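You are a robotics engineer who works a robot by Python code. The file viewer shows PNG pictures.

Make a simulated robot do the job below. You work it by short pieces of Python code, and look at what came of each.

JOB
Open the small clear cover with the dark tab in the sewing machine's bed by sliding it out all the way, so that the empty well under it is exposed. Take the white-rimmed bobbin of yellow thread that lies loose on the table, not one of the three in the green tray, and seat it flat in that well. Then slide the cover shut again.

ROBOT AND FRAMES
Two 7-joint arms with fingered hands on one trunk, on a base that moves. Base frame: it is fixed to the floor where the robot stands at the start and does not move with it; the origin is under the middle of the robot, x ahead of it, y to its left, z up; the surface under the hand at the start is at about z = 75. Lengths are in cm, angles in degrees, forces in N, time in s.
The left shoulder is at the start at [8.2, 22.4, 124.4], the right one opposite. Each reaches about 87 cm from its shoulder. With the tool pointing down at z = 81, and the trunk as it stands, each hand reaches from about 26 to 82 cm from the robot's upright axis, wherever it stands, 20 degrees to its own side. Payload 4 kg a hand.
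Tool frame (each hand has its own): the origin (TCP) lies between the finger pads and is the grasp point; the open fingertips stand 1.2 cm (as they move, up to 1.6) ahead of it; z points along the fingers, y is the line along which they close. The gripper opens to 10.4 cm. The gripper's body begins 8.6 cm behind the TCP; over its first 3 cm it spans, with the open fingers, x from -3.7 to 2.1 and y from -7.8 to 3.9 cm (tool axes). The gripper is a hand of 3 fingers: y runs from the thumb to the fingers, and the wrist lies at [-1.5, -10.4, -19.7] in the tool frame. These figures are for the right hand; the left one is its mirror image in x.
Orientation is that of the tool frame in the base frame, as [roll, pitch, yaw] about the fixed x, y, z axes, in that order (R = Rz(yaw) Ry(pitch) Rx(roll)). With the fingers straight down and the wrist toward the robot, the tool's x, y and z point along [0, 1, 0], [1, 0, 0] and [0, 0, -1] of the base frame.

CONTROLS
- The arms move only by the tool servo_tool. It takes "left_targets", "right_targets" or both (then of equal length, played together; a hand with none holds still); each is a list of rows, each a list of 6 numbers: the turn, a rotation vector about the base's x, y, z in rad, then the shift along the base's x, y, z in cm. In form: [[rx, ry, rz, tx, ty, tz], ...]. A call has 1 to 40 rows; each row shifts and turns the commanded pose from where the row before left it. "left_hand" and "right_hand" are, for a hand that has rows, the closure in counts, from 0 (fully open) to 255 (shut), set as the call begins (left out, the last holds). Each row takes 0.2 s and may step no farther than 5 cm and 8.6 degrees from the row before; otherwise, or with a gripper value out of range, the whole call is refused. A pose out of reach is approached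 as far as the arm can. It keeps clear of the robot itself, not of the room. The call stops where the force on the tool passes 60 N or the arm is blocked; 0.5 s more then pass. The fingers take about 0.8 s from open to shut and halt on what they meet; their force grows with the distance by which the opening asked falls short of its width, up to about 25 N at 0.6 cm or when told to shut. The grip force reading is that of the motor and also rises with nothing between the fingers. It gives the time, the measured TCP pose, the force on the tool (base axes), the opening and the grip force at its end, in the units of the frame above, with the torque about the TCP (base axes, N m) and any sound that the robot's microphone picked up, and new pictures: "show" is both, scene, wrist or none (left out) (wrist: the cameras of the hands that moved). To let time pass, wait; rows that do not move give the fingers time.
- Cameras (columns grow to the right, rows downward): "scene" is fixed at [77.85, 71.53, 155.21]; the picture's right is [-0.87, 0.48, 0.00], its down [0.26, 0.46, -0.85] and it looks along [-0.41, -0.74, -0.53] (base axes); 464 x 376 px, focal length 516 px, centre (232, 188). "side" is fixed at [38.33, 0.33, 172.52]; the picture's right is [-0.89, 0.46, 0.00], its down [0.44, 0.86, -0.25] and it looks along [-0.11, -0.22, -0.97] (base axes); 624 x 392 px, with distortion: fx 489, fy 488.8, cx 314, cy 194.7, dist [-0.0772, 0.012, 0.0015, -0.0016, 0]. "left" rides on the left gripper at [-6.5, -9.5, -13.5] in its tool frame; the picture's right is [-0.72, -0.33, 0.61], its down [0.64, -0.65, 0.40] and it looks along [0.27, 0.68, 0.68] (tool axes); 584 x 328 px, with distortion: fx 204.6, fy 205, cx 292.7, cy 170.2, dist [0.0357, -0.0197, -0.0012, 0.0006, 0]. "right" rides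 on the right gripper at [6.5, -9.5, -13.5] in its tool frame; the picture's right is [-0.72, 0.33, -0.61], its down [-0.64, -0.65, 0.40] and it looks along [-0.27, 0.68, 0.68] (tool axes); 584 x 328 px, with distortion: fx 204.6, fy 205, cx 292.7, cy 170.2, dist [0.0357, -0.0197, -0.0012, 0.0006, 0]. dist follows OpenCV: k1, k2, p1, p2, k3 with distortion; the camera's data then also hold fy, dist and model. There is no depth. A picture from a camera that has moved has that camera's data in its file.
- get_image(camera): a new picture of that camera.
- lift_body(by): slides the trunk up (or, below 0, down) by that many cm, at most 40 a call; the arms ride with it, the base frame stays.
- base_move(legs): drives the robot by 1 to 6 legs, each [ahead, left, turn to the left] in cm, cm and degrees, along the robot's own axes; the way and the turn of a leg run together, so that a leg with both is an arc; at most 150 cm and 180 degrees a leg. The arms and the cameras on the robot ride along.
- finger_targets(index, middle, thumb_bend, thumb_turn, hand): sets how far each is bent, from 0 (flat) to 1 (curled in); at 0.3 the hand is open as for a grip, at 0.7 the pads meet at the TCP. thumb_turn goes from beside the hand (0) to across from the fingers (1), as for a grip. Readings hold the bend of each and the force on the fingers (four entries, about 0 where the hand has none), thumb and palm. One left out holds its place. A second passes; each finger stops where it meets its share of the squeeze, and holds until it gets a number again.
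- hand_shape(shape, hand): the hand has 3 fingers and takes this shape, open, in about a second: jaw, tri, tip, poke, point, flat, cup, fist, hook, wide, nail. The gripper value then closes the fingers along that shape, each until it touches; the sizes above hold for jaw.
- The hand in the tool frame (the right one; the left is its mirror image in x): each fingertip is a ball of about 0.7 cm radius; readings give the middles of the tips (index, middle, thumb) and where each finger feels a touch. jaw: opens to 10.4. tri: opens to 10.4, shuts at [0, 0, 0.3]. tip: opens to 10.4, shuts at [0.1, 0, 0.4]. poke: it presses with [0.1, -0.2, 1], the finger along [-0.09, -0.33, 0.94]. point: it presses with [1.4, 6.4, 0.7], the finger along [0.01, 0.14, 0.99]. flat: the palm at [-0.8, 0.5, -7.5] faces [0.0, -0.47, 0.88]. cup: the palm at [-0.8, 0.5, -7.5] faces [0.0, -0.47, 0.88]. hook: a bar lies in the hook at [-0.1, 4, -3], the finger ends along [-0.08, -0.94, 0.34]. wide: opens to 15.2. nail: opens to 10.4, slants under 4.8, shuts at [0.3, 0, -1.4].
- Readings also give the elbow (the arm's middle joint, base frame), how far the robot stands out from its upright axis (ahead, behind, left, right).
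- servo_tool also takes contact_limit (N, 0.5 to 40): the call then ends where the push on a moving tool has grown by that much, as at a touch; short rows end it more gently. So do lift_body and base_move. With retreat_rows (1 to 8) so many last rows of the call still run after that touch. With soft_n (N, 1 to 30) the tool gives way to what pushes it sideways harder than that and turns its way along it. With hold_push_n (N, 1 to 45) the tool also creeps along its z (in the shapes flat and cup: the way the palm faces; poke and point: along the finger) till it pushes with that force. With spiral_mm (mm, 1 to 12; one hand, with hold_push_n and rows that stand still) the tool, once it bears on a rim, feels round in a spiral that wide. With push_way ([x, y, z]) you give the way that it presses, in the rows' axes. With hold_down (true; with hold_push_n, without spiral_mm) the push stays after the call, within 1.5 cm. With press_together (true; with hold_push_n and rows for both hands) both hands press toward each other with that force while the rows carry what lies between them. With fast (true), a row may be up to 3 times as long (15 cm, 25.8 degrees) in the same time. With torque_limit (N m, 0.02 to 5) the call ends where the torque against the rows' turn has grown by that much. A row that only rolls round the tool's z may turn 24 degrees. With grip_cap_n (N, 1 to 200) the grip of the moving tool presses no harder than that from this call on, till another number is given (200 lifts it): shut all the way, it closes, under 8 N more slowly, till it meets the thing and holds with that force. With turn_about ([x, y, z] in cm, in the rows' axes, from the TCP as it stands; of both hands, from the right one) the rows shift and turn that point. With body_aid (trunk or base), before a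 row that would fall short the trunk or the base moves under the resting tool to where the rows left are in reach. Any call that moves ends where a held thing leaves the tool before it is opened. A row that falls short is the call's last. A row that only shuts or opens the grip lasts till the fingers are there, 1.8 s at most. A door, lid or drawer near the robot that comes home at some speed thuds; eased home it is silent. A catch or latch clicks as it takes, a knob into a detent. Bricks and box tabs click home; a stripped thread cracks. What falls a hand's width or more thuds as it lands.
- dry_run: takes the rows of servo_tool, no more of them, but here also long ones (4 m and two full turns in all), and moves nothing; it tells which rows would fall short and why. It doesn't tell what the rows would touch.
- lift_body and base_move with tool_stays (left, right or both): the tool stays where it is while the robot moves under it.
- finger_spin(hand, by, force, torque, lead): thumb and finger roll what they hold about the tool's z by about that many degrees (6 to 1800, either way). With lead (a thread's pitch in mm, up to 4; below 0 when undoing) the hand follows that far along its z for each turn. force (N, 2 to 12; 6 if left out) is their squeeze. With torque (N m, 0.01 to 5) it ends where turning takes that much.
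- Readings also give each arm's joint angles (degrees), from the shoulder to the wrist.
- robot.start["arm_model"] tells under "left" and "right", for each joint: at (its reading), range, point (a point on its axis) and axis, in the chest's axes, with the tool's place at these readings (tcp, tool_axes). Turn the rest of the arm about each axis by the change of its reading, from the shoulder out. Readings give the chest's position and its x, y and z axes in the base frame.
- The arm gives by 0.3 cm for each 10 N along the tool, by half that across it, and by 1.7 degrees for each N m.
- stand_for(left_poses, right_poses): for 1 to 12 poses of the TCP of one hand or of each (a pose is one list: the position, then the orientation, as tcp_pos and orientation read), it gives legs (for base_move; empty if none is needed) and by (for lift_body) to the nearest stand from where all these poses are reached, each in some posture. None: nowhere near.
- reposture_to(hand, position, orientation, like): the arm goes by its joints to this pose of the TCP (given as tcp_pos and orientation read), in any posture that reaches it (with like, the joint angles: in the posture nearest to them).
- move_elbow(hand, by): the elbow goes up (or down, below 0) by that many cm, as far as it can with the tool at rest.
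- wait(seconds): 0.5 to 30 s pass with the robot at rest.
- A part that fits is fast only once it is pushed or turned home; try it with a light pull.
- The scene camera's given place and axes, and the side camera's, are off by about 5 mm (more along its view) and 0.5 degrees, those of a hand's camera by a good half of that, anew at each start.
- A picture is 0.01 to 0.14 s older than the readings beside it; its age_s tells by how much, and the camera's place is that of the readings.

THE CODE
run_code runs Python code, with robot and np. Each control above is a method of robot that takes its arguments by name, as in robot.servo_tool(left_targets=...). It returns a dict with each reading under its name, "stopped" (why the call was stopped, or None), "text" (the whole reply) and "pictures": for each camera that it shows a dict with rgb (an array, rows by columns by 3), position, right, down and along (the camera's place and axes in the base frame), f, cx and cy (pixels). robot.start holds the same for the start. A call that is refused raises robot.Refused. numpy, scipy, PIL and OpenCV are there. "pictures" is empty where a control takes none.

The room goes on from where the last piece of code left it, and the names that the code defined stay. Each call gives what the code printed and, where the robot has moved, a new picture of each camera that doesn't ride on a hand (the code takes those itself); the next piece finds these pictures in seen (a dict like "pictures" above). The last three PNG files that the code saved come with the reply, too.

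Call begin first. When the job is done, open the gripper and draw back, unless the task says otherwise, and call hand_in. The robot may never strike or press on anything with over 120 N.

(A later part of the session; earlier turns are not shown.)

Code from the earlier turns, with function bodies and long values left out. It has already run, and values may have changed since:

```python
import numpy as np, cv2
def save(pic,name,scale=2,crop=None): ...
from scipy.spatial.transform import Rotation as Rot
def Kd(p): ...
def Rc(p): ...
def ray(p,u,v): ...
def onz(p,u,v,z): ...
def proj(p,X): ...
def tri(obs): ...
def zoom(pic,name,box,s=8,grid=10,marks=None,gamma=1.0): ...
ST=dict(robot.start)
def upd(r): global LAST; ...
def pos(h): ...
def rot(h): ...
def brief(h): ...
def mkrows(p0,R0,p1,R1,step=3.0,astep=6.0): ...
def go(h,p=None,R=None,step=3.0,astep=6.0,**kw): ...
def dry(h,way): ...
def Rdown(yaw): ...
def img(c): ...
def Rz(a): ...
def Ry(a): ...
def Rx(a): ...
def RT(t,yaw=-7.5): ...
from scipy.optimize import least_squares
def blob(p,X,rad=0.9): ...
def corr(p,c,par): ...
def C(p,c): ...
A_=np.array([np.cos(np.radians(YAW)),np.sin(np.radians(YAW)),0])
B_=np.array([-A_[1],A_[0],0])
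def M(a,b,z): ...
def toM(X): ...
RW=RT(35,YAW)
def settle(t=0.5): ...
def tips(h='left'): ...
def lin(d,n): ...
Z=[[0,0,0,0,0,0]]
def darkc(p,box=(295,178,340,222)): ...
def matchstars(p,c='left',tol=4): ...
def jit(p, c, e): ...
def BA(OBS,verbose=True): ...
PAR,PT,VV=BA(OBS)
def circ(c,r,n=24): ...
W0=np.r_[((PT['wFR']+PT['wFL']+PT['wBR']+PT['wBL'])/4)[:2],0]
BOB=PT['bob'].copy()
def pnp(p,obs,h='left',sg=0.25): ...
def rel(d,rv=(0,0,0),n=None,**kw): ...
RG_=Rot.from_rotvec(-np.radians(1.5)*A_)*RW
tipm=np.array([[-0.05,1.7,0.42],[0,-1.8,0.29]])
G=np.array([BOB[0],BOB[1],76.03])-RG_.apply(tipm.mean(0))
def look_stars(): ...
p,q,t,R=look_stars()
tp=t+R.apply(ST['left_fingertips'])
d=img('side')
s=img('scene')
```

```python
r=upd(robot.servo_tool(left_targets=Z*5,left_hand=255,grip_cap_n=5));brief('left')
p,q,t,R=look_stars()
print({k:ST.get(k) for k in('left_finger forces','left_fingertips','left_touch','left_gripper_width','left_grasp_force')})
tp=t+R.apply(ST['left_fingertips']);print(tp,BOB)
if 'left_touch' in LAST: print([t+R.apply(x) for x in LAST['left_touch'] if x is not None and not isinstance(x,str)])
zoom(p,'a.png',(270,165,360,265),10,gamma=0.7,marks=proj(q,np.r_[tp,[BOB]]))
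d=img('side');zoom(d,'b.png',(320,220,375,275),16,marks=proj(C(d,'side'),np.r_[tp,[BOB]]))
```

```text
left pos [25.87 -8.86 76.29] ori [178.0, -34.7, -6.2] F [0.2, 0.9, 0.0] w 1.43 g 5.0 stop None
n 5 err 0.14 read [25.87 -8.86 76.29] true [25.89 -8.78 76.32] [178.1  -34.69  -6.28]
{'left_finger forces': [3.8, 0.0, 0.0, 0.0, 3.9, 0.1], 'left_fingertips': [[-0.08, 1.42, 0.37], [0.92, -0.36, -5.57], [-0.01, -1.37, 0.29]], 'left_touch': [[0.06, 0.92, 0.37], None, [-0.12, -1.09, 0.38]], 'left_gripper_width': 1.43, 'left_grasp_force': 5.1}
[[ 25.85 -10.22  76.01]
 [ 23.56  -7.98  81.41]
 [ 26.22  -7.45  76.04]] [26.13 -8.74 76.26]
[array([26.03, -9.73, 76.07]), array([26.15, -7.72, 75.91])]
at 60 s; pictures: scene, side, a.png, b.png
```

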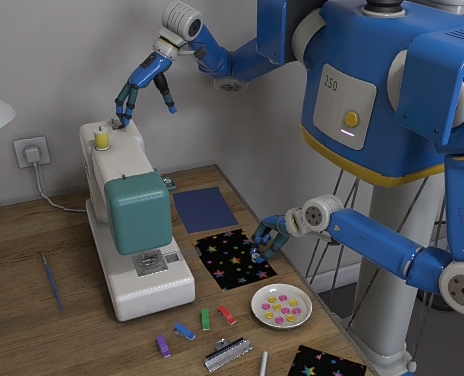

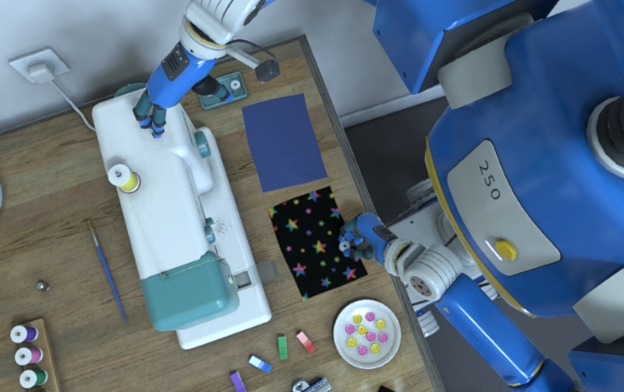

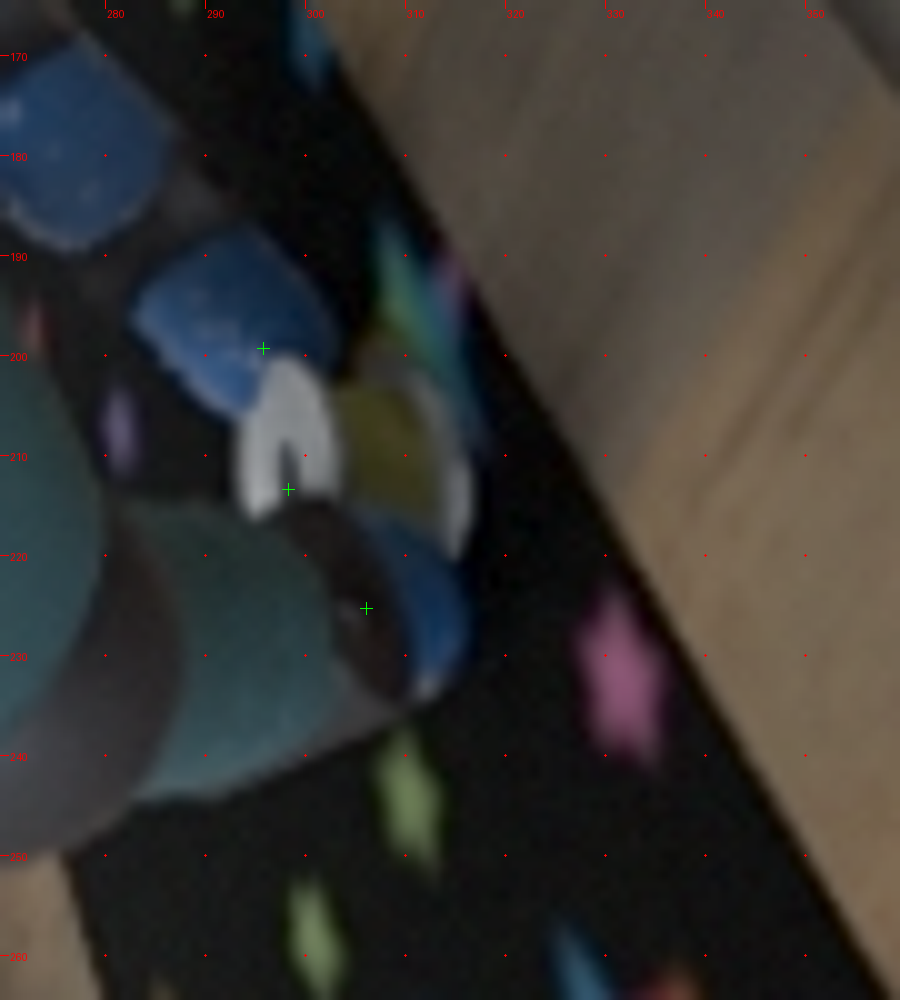

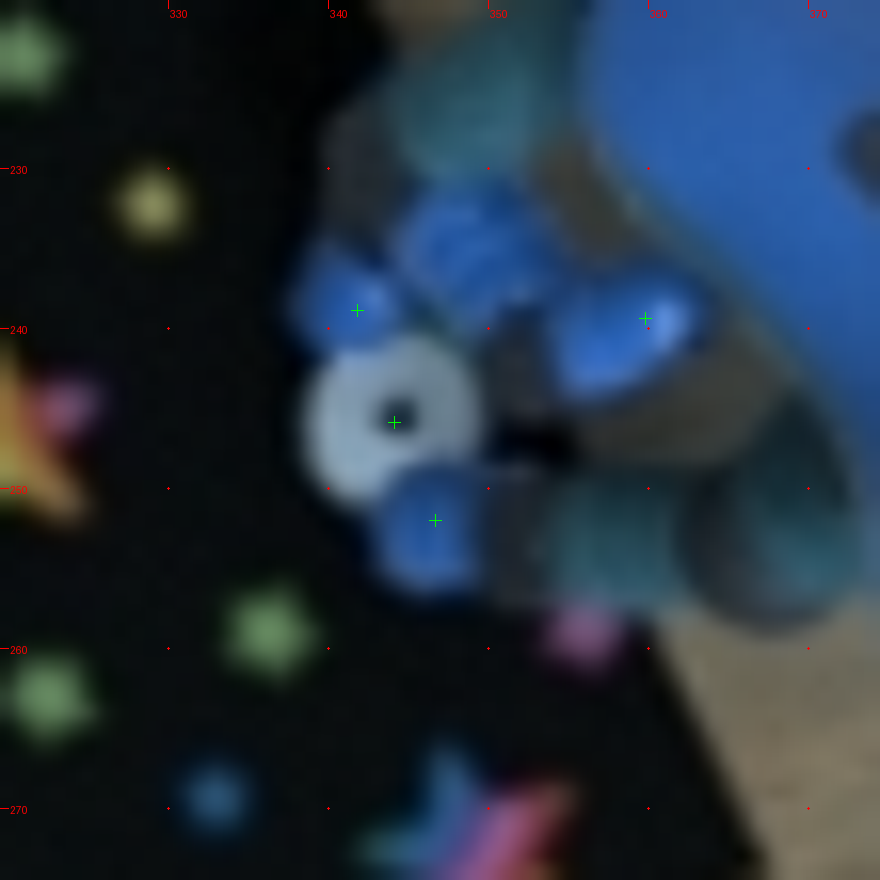

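```python
P_grasp=p;Q_grasp=q;T_grasp=t;R_grasp=R
rel([0,0,2.5],n=8)
p,q,t,R=look_stars()
print({k:LAST.get(k) for k in('left_finger forces','left_fingertips','left_touch','left_gripper_width','left_grasp_force')})
zoom(p,'a.png',(275,180,335,240),16,gamma=0.7)
s=img('scene');zoom(s,'b.png',(230,220,290,275),16)
d=img('side');zoom(d,'c.png',(320,220,375,275),16)
```

```text
left pos [25.81 -8.81 78.67] ori [178.0, -34.7, -6.2] F [0.1, -0.1, -0.3] w 1.43 g 5.2 stop None
n 7 err 0.11 read [25.81 -8.82 78.68] true [25.76 -8.85 78.54] [178.02 -34.65  -6.15]
{'left_finger forces': [3.7, 0.1, 0.1, 0.1, 3.8, 0.0], 'left_fingertips': [[-0.08, 1.42, 0.37], [0.92, -0.36, -5.57], [-0.01, -1.37, 0.29]], 'left_touch': [[0.04, 0.91, 0.43], None, [-0.18, -1.1, 0.27]], 'left_gripper_width': 1.43, 'left_grasp_force': 4.6}
at 63 s; pictures: scene, side, a.png, b.png, c.png
```

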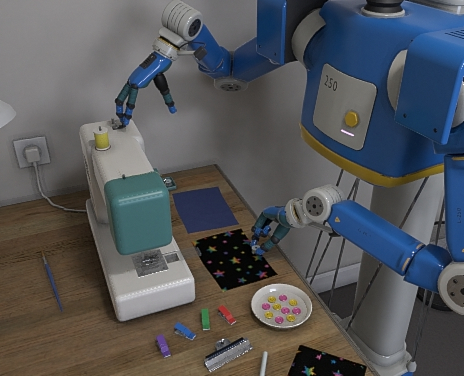

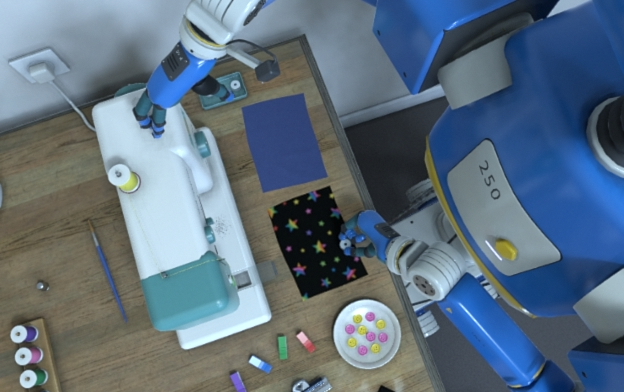

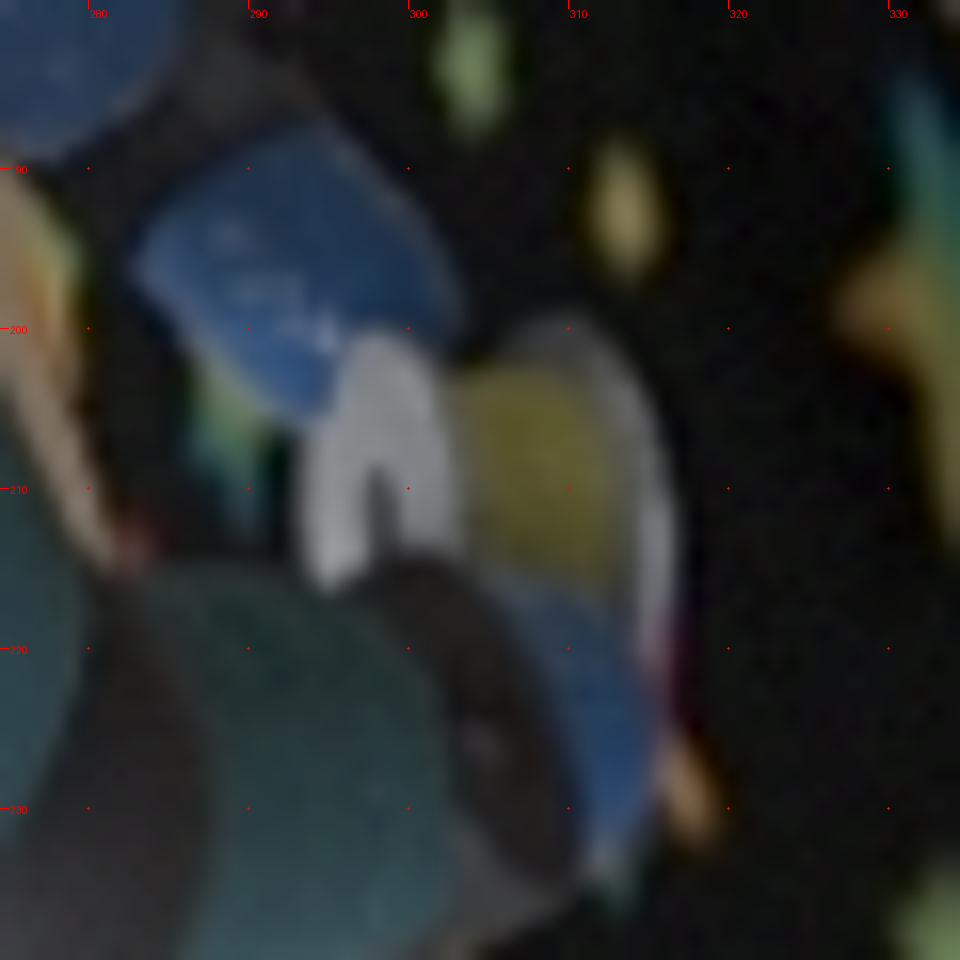

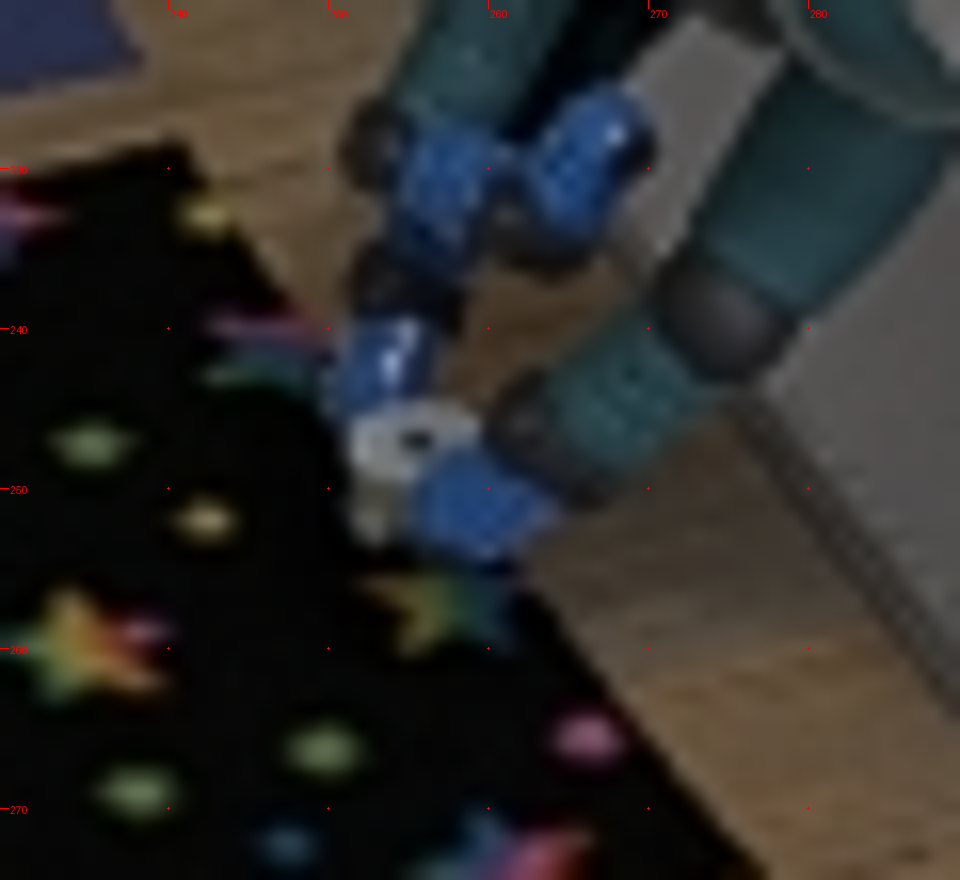

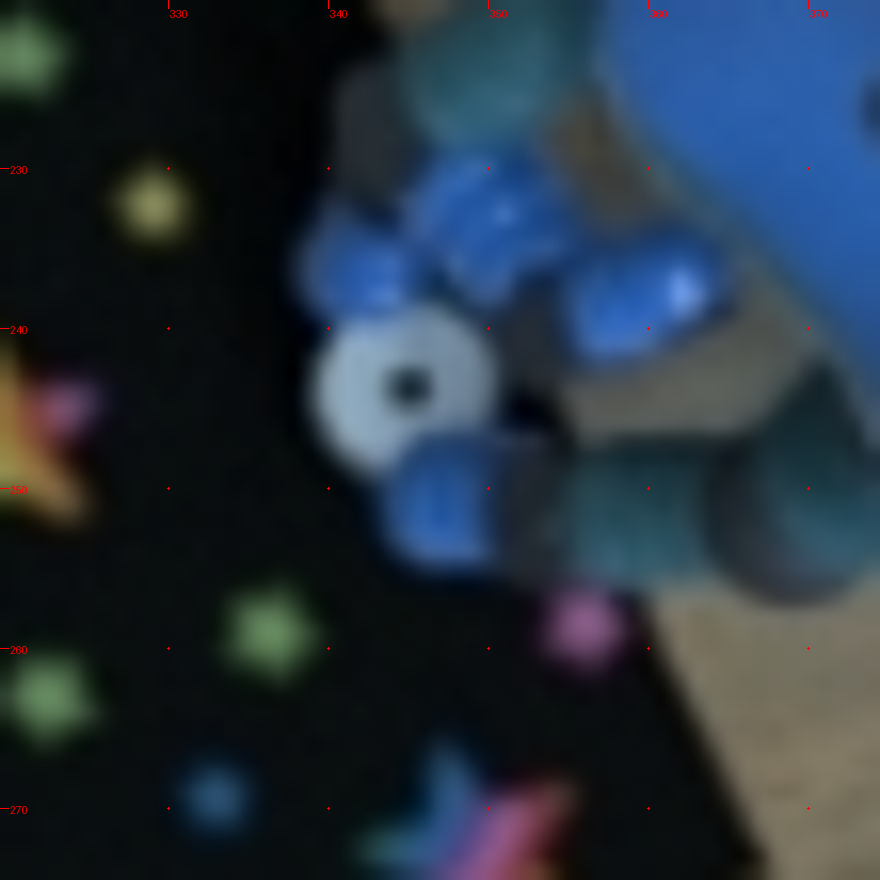

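```python
bob_t=R_grasp.inv().apply(BOB+[-0.02,-0.09,0]-T_grasp); up_t=R_grasp.inv().apply([0,0,1]);print(bob_t)
print(proj(Q_grasp,[T_grasp+R_grasp.apply(bob_t)]))
def tcp_for(top,R=None): return np.array(top)-(R or R_grasp).apply(bob_t)
rel([0,0,7.5],n=8)
d=tcp_for(M(-4,0,86))-pos('left');rel(d,n=14)
d=tcp_for(M(0,0,85.0))-pos('left');rel(d,n=12,contact_limit=3)
p,q,t,R=look_stars()
print({k:LAST.get(k) for k in('left_finger forces','left_touch','left_gripper_width','left_grasp_force')})
top=t+R.apply(bob_t);upv=R.apply(up_t);print('top',toM(top),upv)
WC=np.array([PT[k] for k in('wFL','wFR','wBR','wBL','npL','npR')])
zoom(p,'a.png',(270,175,350,275),10,gamma=0.7,marks=proj(q,np.r_[WC,[top]]))
rr=img('right');zoom(rr,'b.png',(50,80,160,175),9,marks=proj(C(rr,'right'),np.r_[WC,[top]]))
s=img('scene');zoom(s,'c.png',(135,190,235,280),10,marks=proj(C(s,'scene'),np.r_[WC,[top]]))
```

```text
[0.15 0.02 0.17]
[[298.02 212.51]]
left pos [25.92 -8.9  86.33] ori [178.0, -34.7, -6.2] F [0.4, -0.4, 0.4] w 1.56 g 4.4 stop None
left pos [ 42.22 -10.76  86.06] ori [178.0, -34.7, -6.2] F [0.4, -0.3, 0.4] w 1.56 g 4.9 stop None
left pos [ 46.24 -11.26  84.99] ori [178.0, -34.7, -6.2] F [0.5, -0.3, 0.7] w 1.47 g 5.2 stop None
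n 5 err 0.08 read [ 46.25 -11.29  84.94] true [ 46.3  -11.28  84.92] [178.06 -34.76  -6.22]
{'left_finger forces': [3.6, 0.0, 0.0, 0.0, 3.6, 0.0], 'left_touch': [[-0.04, 0.91, 0.34], None, [-0.14, -0.99, 0.32]], 'left_gripper_width': 1.47, 'left_grasp_force': 5.0}
top [ 0.11 -0.08 84.86] [-0.  0.  1.]
at 72 s; pictures: scene, side, a.png, b.png, c.png
```

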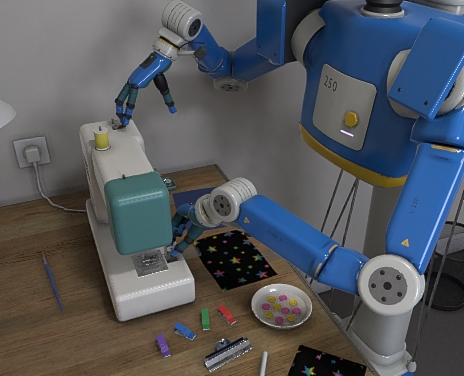

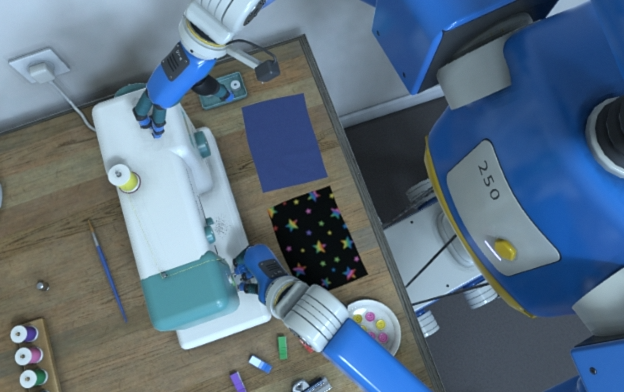

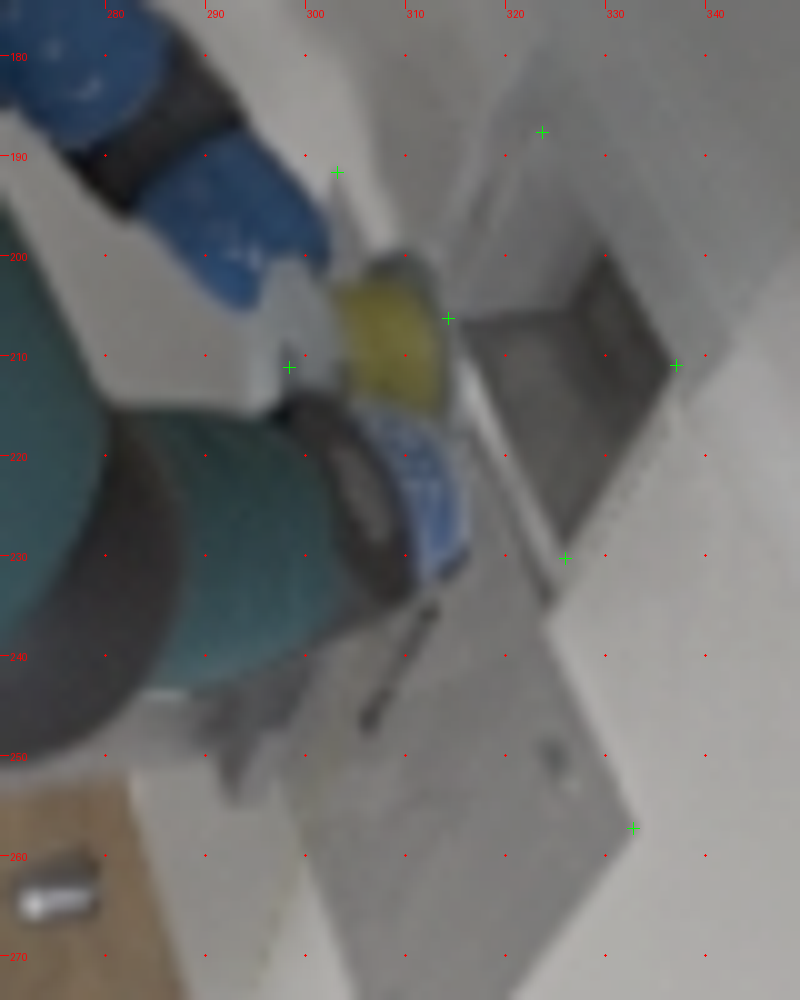

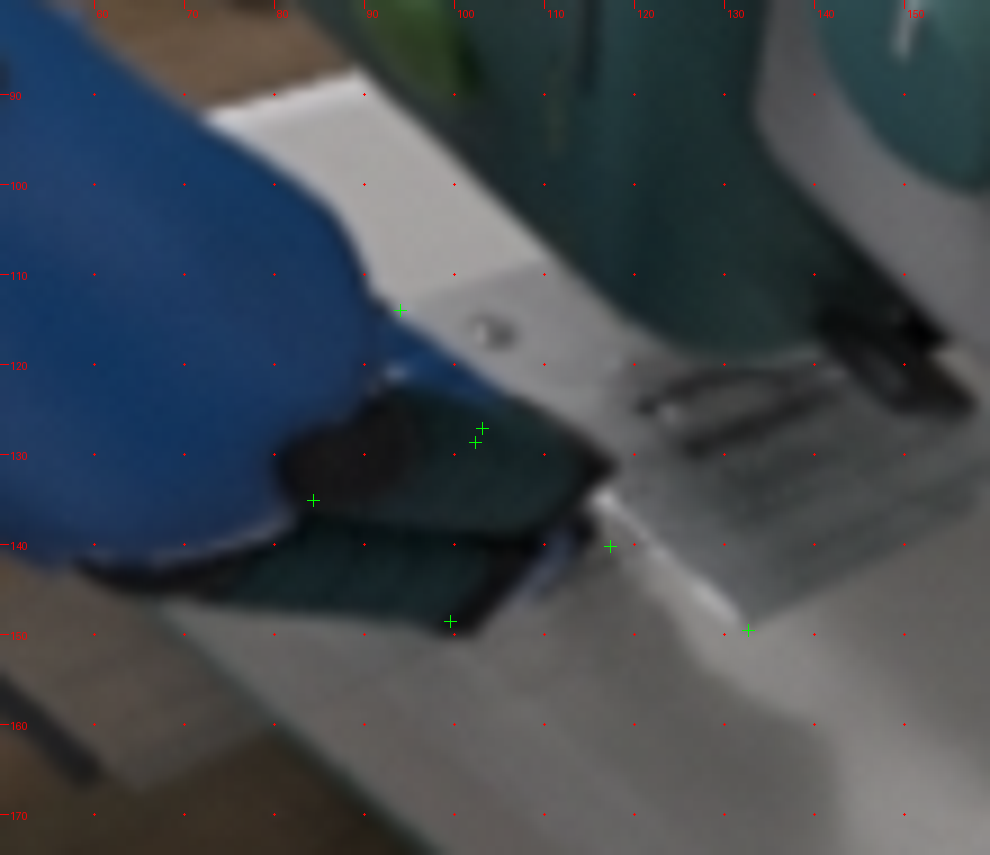

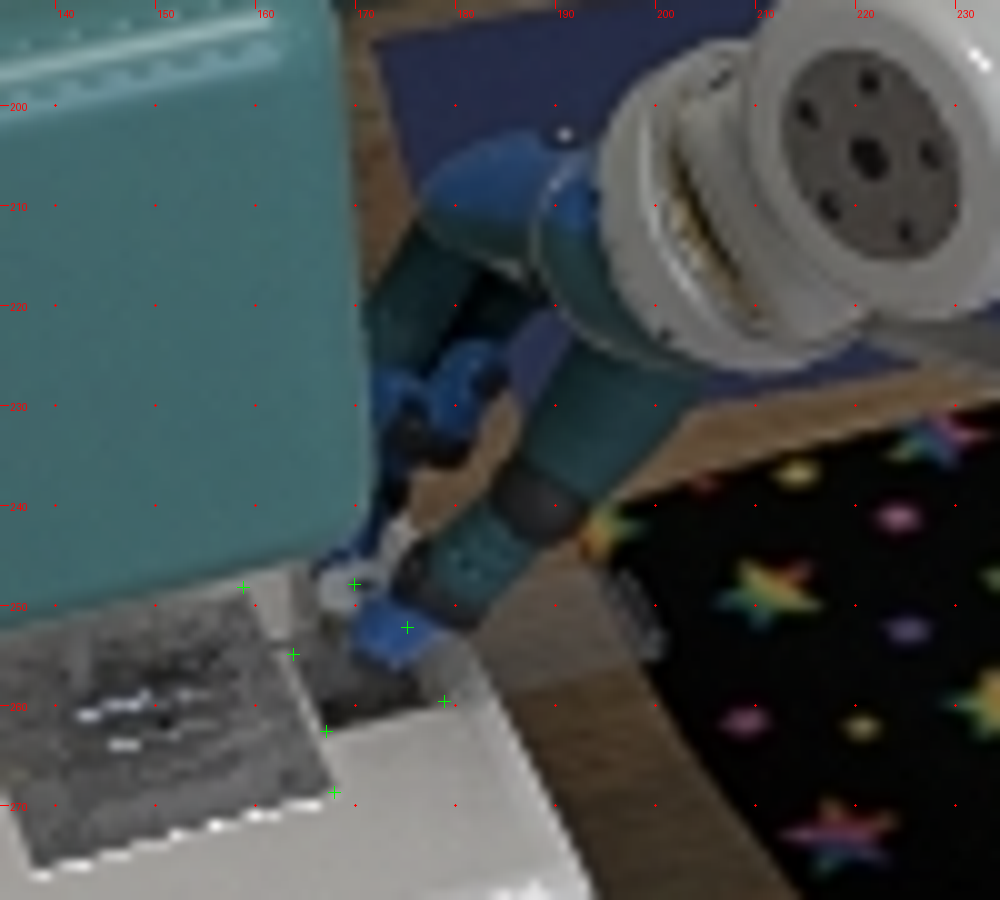

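```python
bob_c=Rc(Q_grasp).T@(BOB+[-0.02,-0.09,0]-Q_grasp['position'])
def top_now(q): return q['position']+Rc(q)@bob_c
top=top_now(q);print(toM(top),proj(q,[top]))
d=M(0,0,84.3)-top;rel(d,n=3)
rel([0,0,-0.55],n=6,contact_limit=2.0)
p,q,t,R=look_stars();top=top_now(q);print('top',toM(top))
print({k:LAST.get(k) for k in('left_finger forces','left_touch','left_gripper_width','left_grasp_force','left_mean force')})
zoom(p,'a.png',(275,180,345,265),12,gamma=0.7,marks=proj(q,np.r_[WC,[top]]))
d=img('side');zoom(d,'b.png',(220,255,275,305),16,marks=proj(C(d,'side'),np.r_[WC,[top]]))
s=img('scene');zoom(s,'c.png',(150,230,200,275),18,marks=proj(C(s,'scene'),np.r_[WC,[top]]))
```

```text
[ 0.03  0.1  84.99] [[298.04 212.51]]
left pos [ 46.25 -11.4   84.28] ori [178.0, -34.7, -6.2] F [0.1, 0.1, -0.7] w 1.47 g 4.4 stop None
left pos [ 46.07 -11.23  83.77] ori [178.0, -34.7, -6.2] F [0.2, 0.0, 0.6] w 1.47 g 5.2 stop None
n 4 err 0.06 read [ 46.08 -11.23  83.77] true [ 46.05 -11.13  83.7 ] [178.07 -34.73  -6.26]
top [-0.02  0.07 83.78]
{'left_finger forces': [3.5, 0.0, 0.0, 0.0, 3.6, 0.0], 'left_touch': [[0.0, 0.88, 0.4], None, [-0.08, -1.05, 0.33]], 'left_gripper_width': 1.47, 'left_grasp_force': 5.4, 'left_mean force': [0.26, 0.0, -0.06]}
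at 75 s; pictures: scene, side, a.png, b.png, c.png
```

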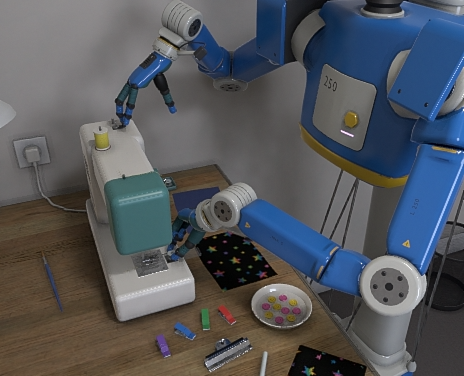

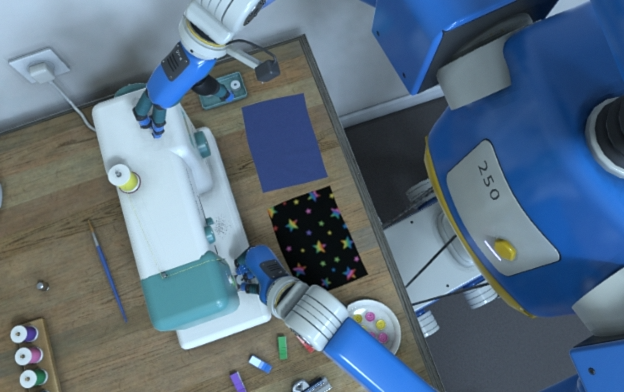

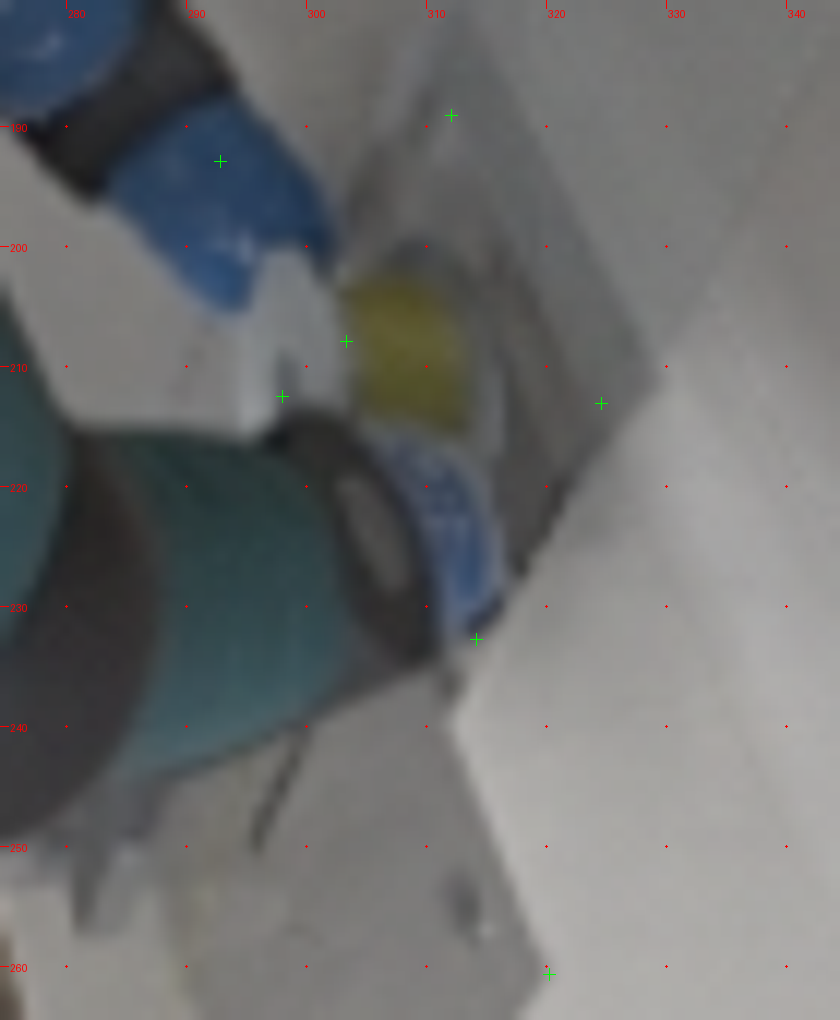

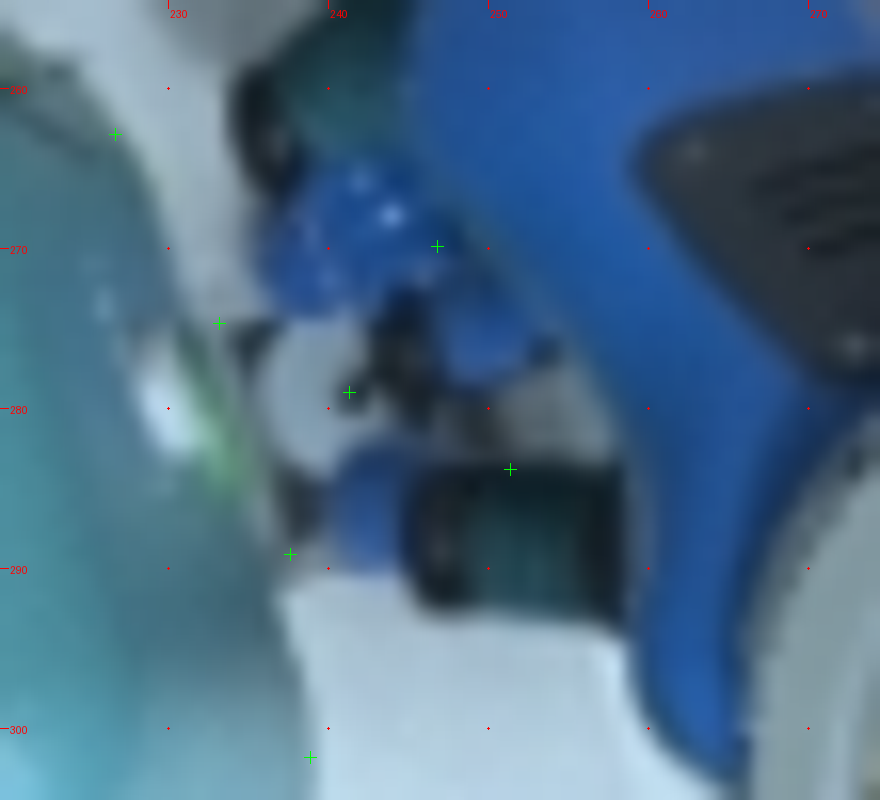

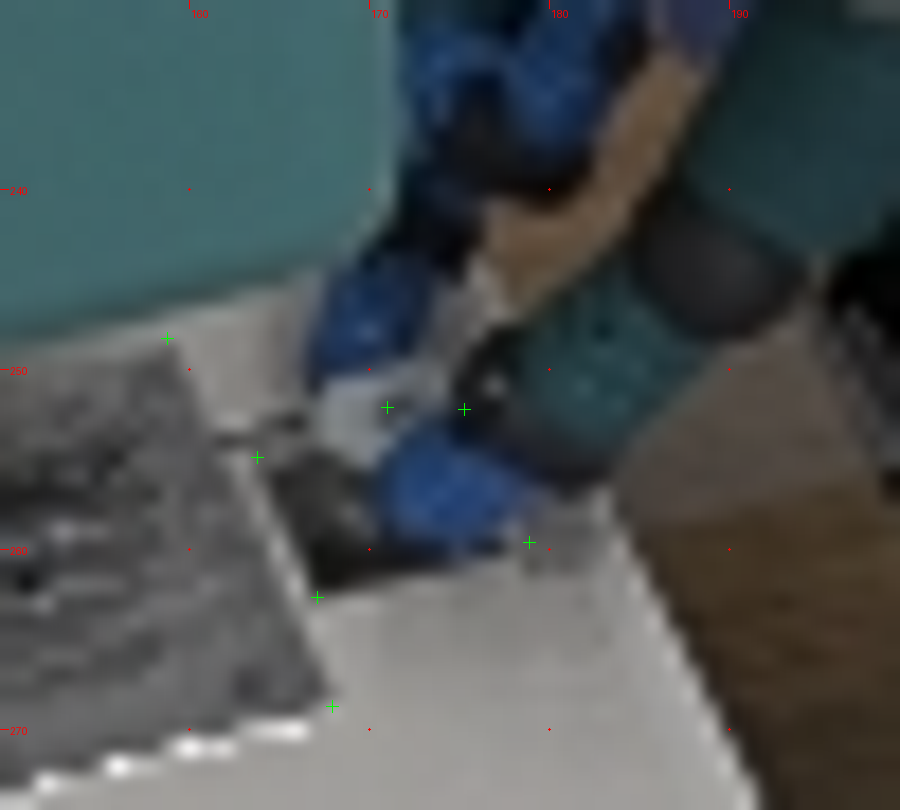

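```python
rel(-0.05*B_+[0,0,-0.9],n=18,contact_limit=1.5)
p,q,t,R=look_stars();top=top_now(q);print('top',toM(top))
print({k:LAST.get(k) for k in('left_finger forces','left_touch','left_gripper_width','left_grasp_force','left_mean force')})
zoom(p,'a.png',(275,180,345,265),12,gamma=0.7,marks=proj(q,np.r_[WC,[top]]))
d=img('side');zoom(d,'b.png',(220,255,275,305),16,marks=proj(C(d,'side'),np.r_[WC,[top]]))
s=img('scene');zoom(s,'c.png',(150,230,200,275),18,marks=proj(C(s,'scene'),np.r_[WC,[top]]))
```

```text
left pos [ 46.2  -11.42  83.55] ori [178.0, -34.7, -6.2] F [1.0, 0.4, 0.8] w 1.47 g 5.3 stop stopped in row 8 (left hand): the force on the tool changed by as much as was asked; the commanded pose now lies on the row's line, as far along as the tool got
n 4 err 0.08 read [ 46.23 -11.4   83.6 ] true [ 46.3  -11.46  83.61] [178.   -34.76  -6.15]
top [ 0.06  0.02 83.54]
{'left_finger forces': [4.2, 0.0, 0.0, 0.0, 4.6, 0.0], 'left_touch': [[0.06, 0.98, 0.38], None, [-0.04, -1.13, 0.24]], 'left_gripper_width': 1.47, 'left_grasp_force': 4.8, 'left_mean force': [-0.16, -0.08, 0.4]}
at 78 s; pictures: scene, side, a.png, b.png, c.png
```

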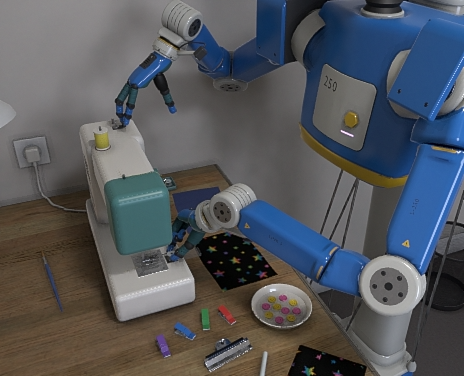

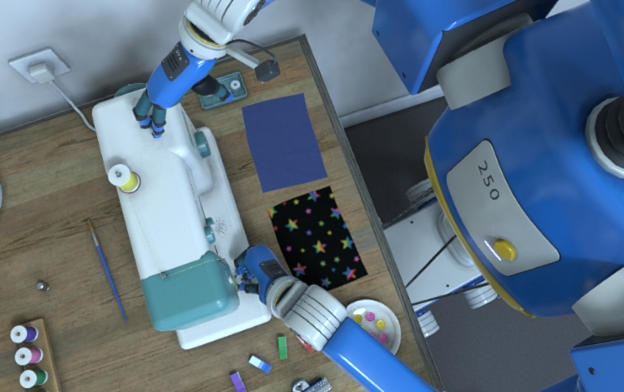

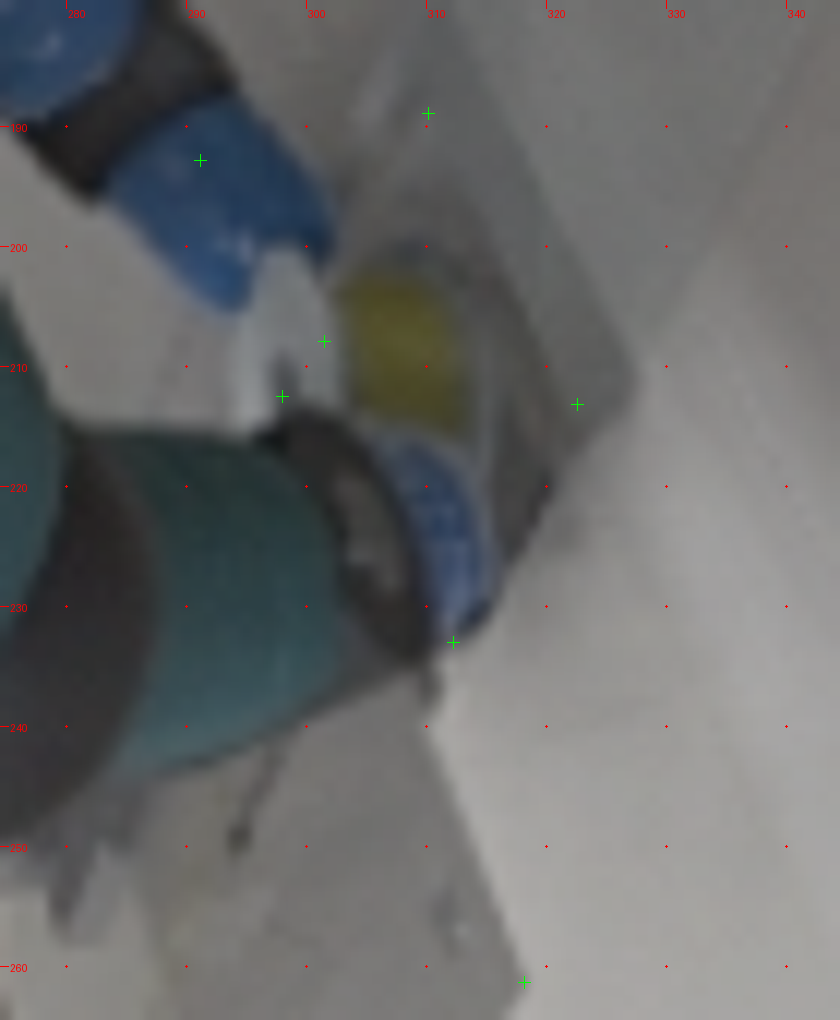

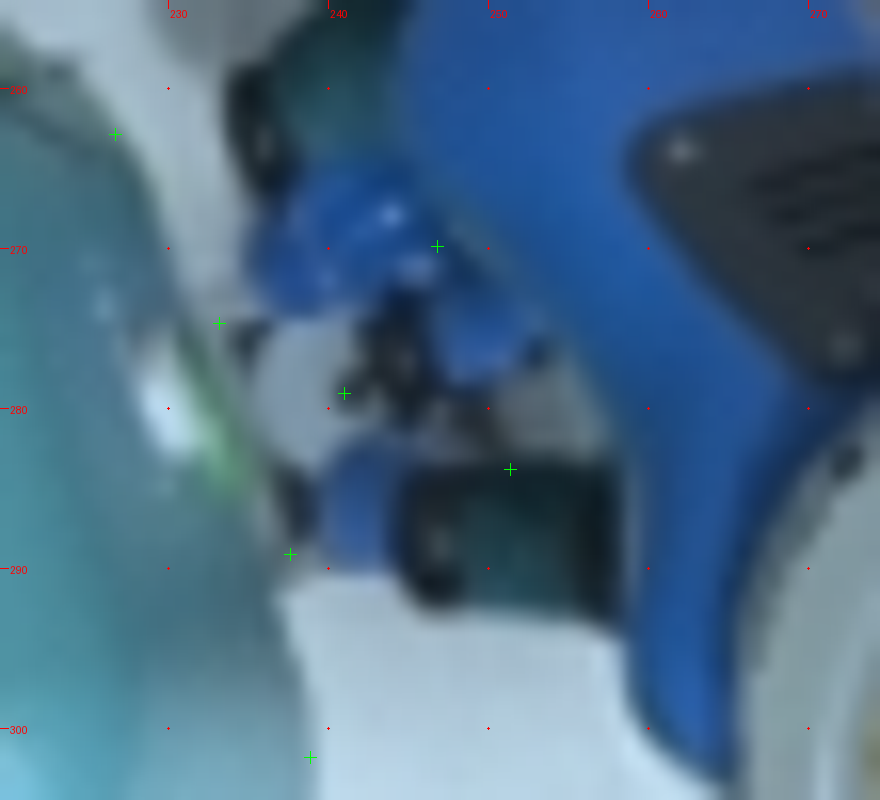

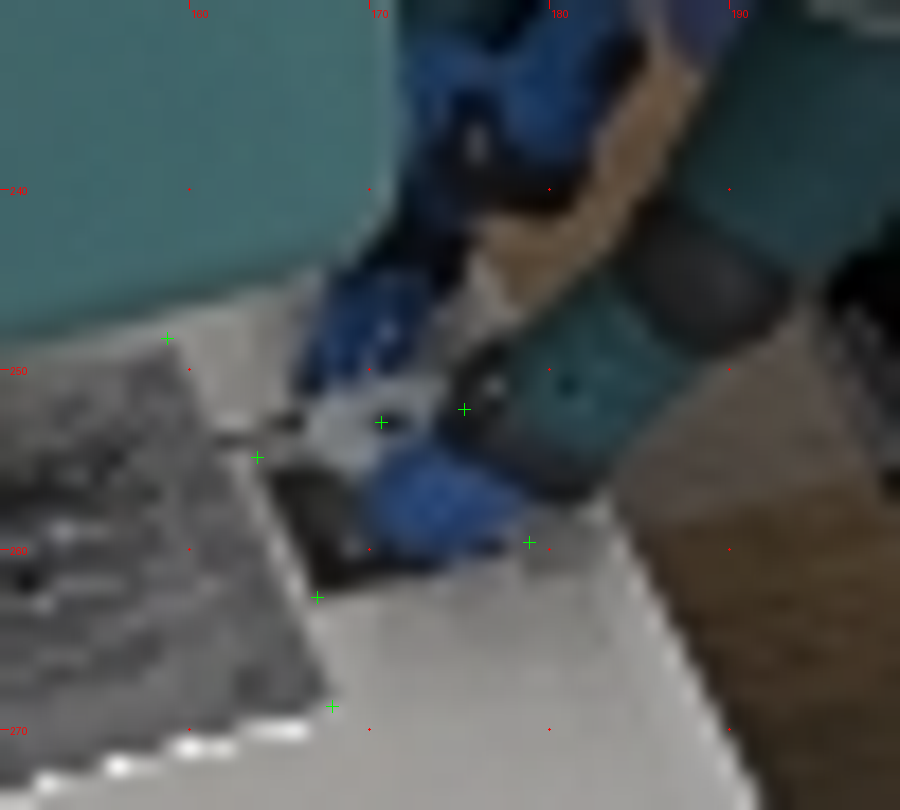

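```python
r=upd(robot.servo_tool(left_targets=[[0,0,0,0,0,0.03]]+Z*2,left_hand=255,grip_cap_n=2));brief('left')
p1=img('left')
r=upd(robot.servo_tool(left_targets=Z*4,left_hand=185));brief('left');print(r['text'][-300:])
p,q,t,R=look_stars()
zoom(p1,'a.png',(275,180,345,265),10,gamma=0.7)
zoom(p,'b.png',(275,180,345,265),10,gamma=0.7)
d=img('side');zoom(d,'c.png',(220,255,275,305),16,marks=proj(C(d,'side'),WC))
```

```text
left pos [ 46.13 -11.36  83.57] ori [178.0, -34.7, -6.2] F [0.5, 0.2, 1.4] w 1.53 g 2.6 stop None
left pos [ 46.16 -11.35  83.7 ] ori [178.3, -34.8, -6.3] F [0.8, 0.8, 4.5] w 3.03 g 0.1 stop None
54]
left joints allow a turn about the tool's z of: [210.0, -40.0]
trunk travel left (down, up): [-65.4, 28.6]
robot x, y, heading: [0.24, 0.05, 0.1]
stands out: [48.2, 30.7, 36.3, 57.6]
chest position: [0.13, -0.19, 123.74]
chest axes: [[1.0, 0.0, -0.001], [0.0, 1.0, 0.0011], [0.001, -0.0011, 1.0]]
n 4 err 0.13 read [ 46.23 -11.15  83.82] true [ 46.27 -11.13  83.89] [178.3  -34.9   -6.37]
at 81 s; pictures: scene, side, a.png, b.png, c.png
```

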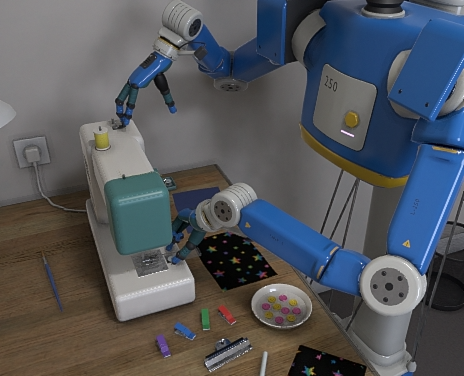

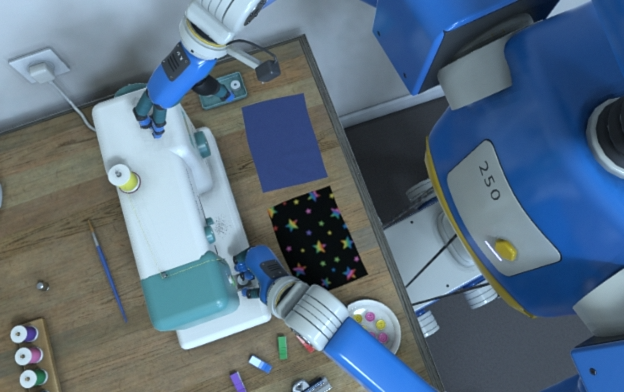

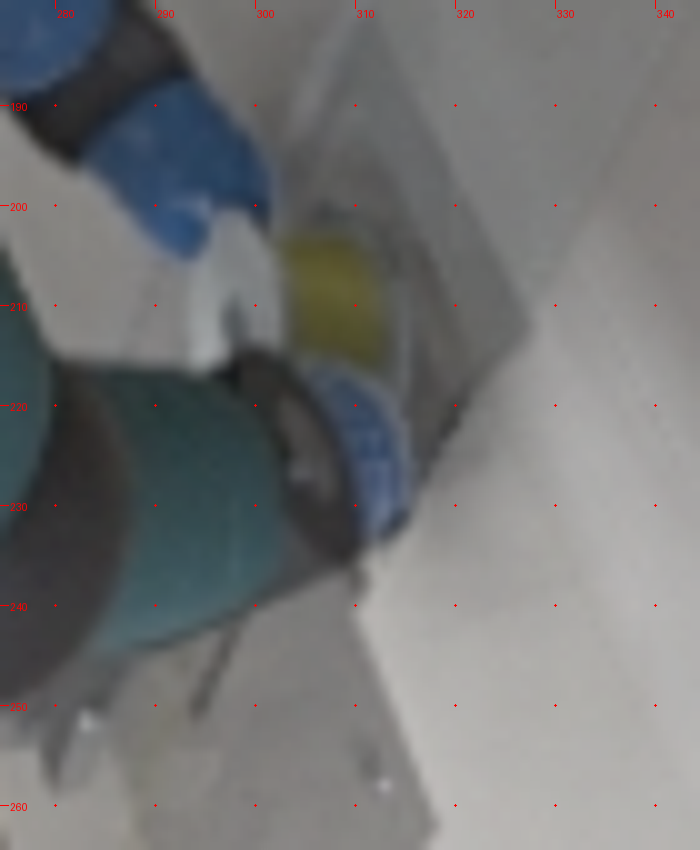

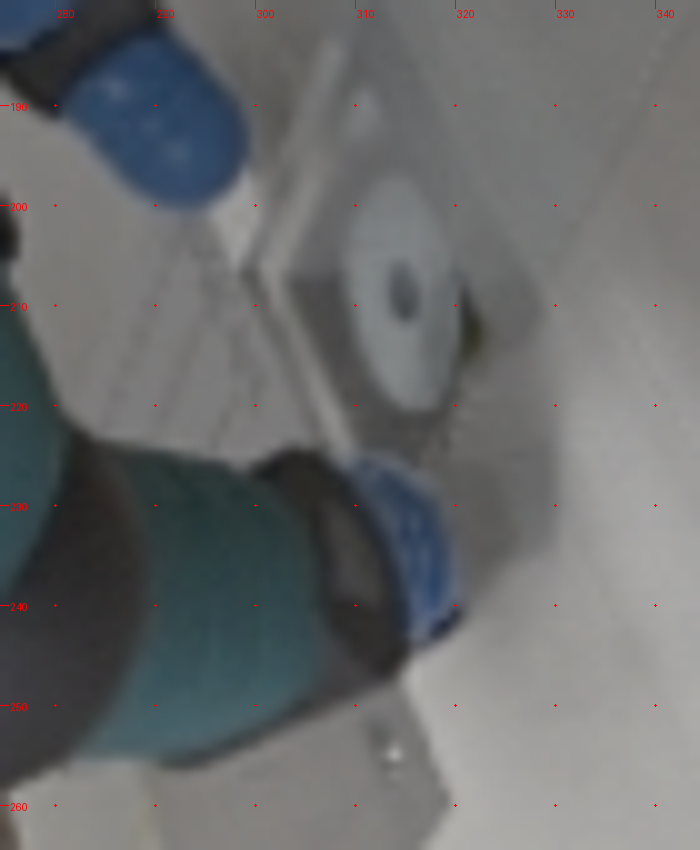

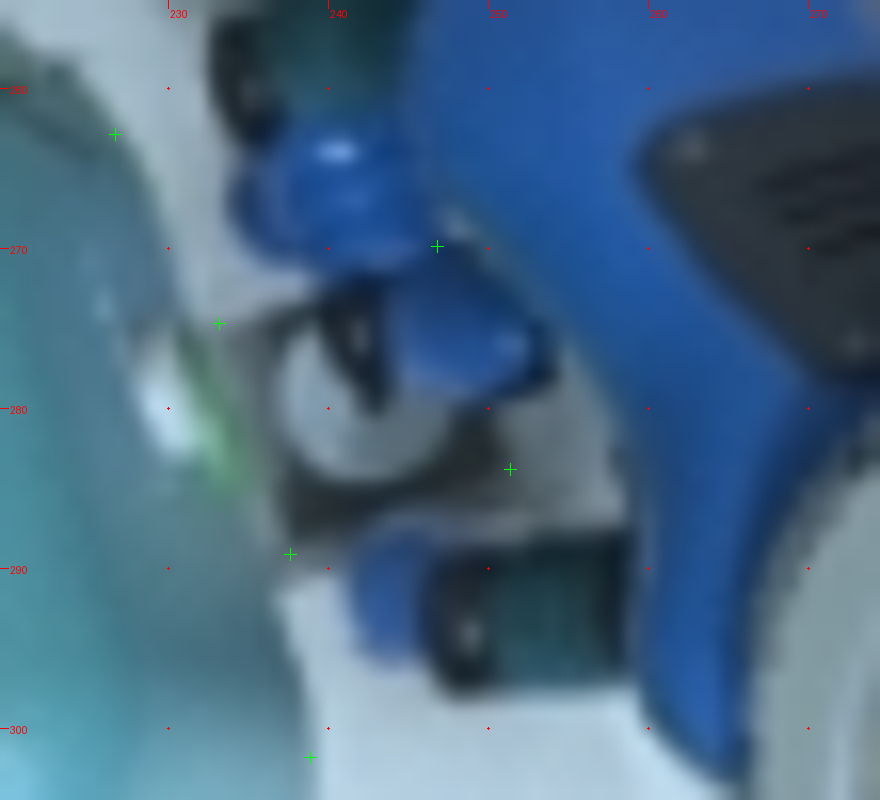

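```python
pA,qA=p,q
rel([0,0,1.2],n=4)
go('left',M(-3.8,-4.5,88.5),RW,step=1.5)
pB,qB,t,R=look_stars()
zoom(pB,'a.png',(335,230,395,300),14,gamma=0.8)
go('left',M(-9,3,90),RW);settle(0.6)
RN=img('right');DN=img('side')
zoom(RN,'b.png',(70,115,130,160),16)
zoom(DN,'c.png',(225,260,265,300),20)
```

```text
left pos [ 46.16 -11.37  84.75] ori [178.1, -34.8, -6.2] F [-0.4, -0.8, -0.5] w 3.13 g 0.0 stop None
left pos [ 41.89 -15.2   88.63] ori [179.6, -35.2, -7.2] F [0.0, 0.1, 0.1] w 3.14 g 0.0 stop None
n 7 err 0.06 read [ 41.94 -15.17  88.6 ] true [ 41.97 -15.2   88.54] [179.59 -35.18  -7.26]
left pos [38.02 -6.87 89.95] ori [-179.7, -35.2, -8.3] F [0.3, -0.6, -0.2] w 3.14 g 0.1 stop None
at 87 s; pictures: scene, side, a.png, b.png, c.png
```

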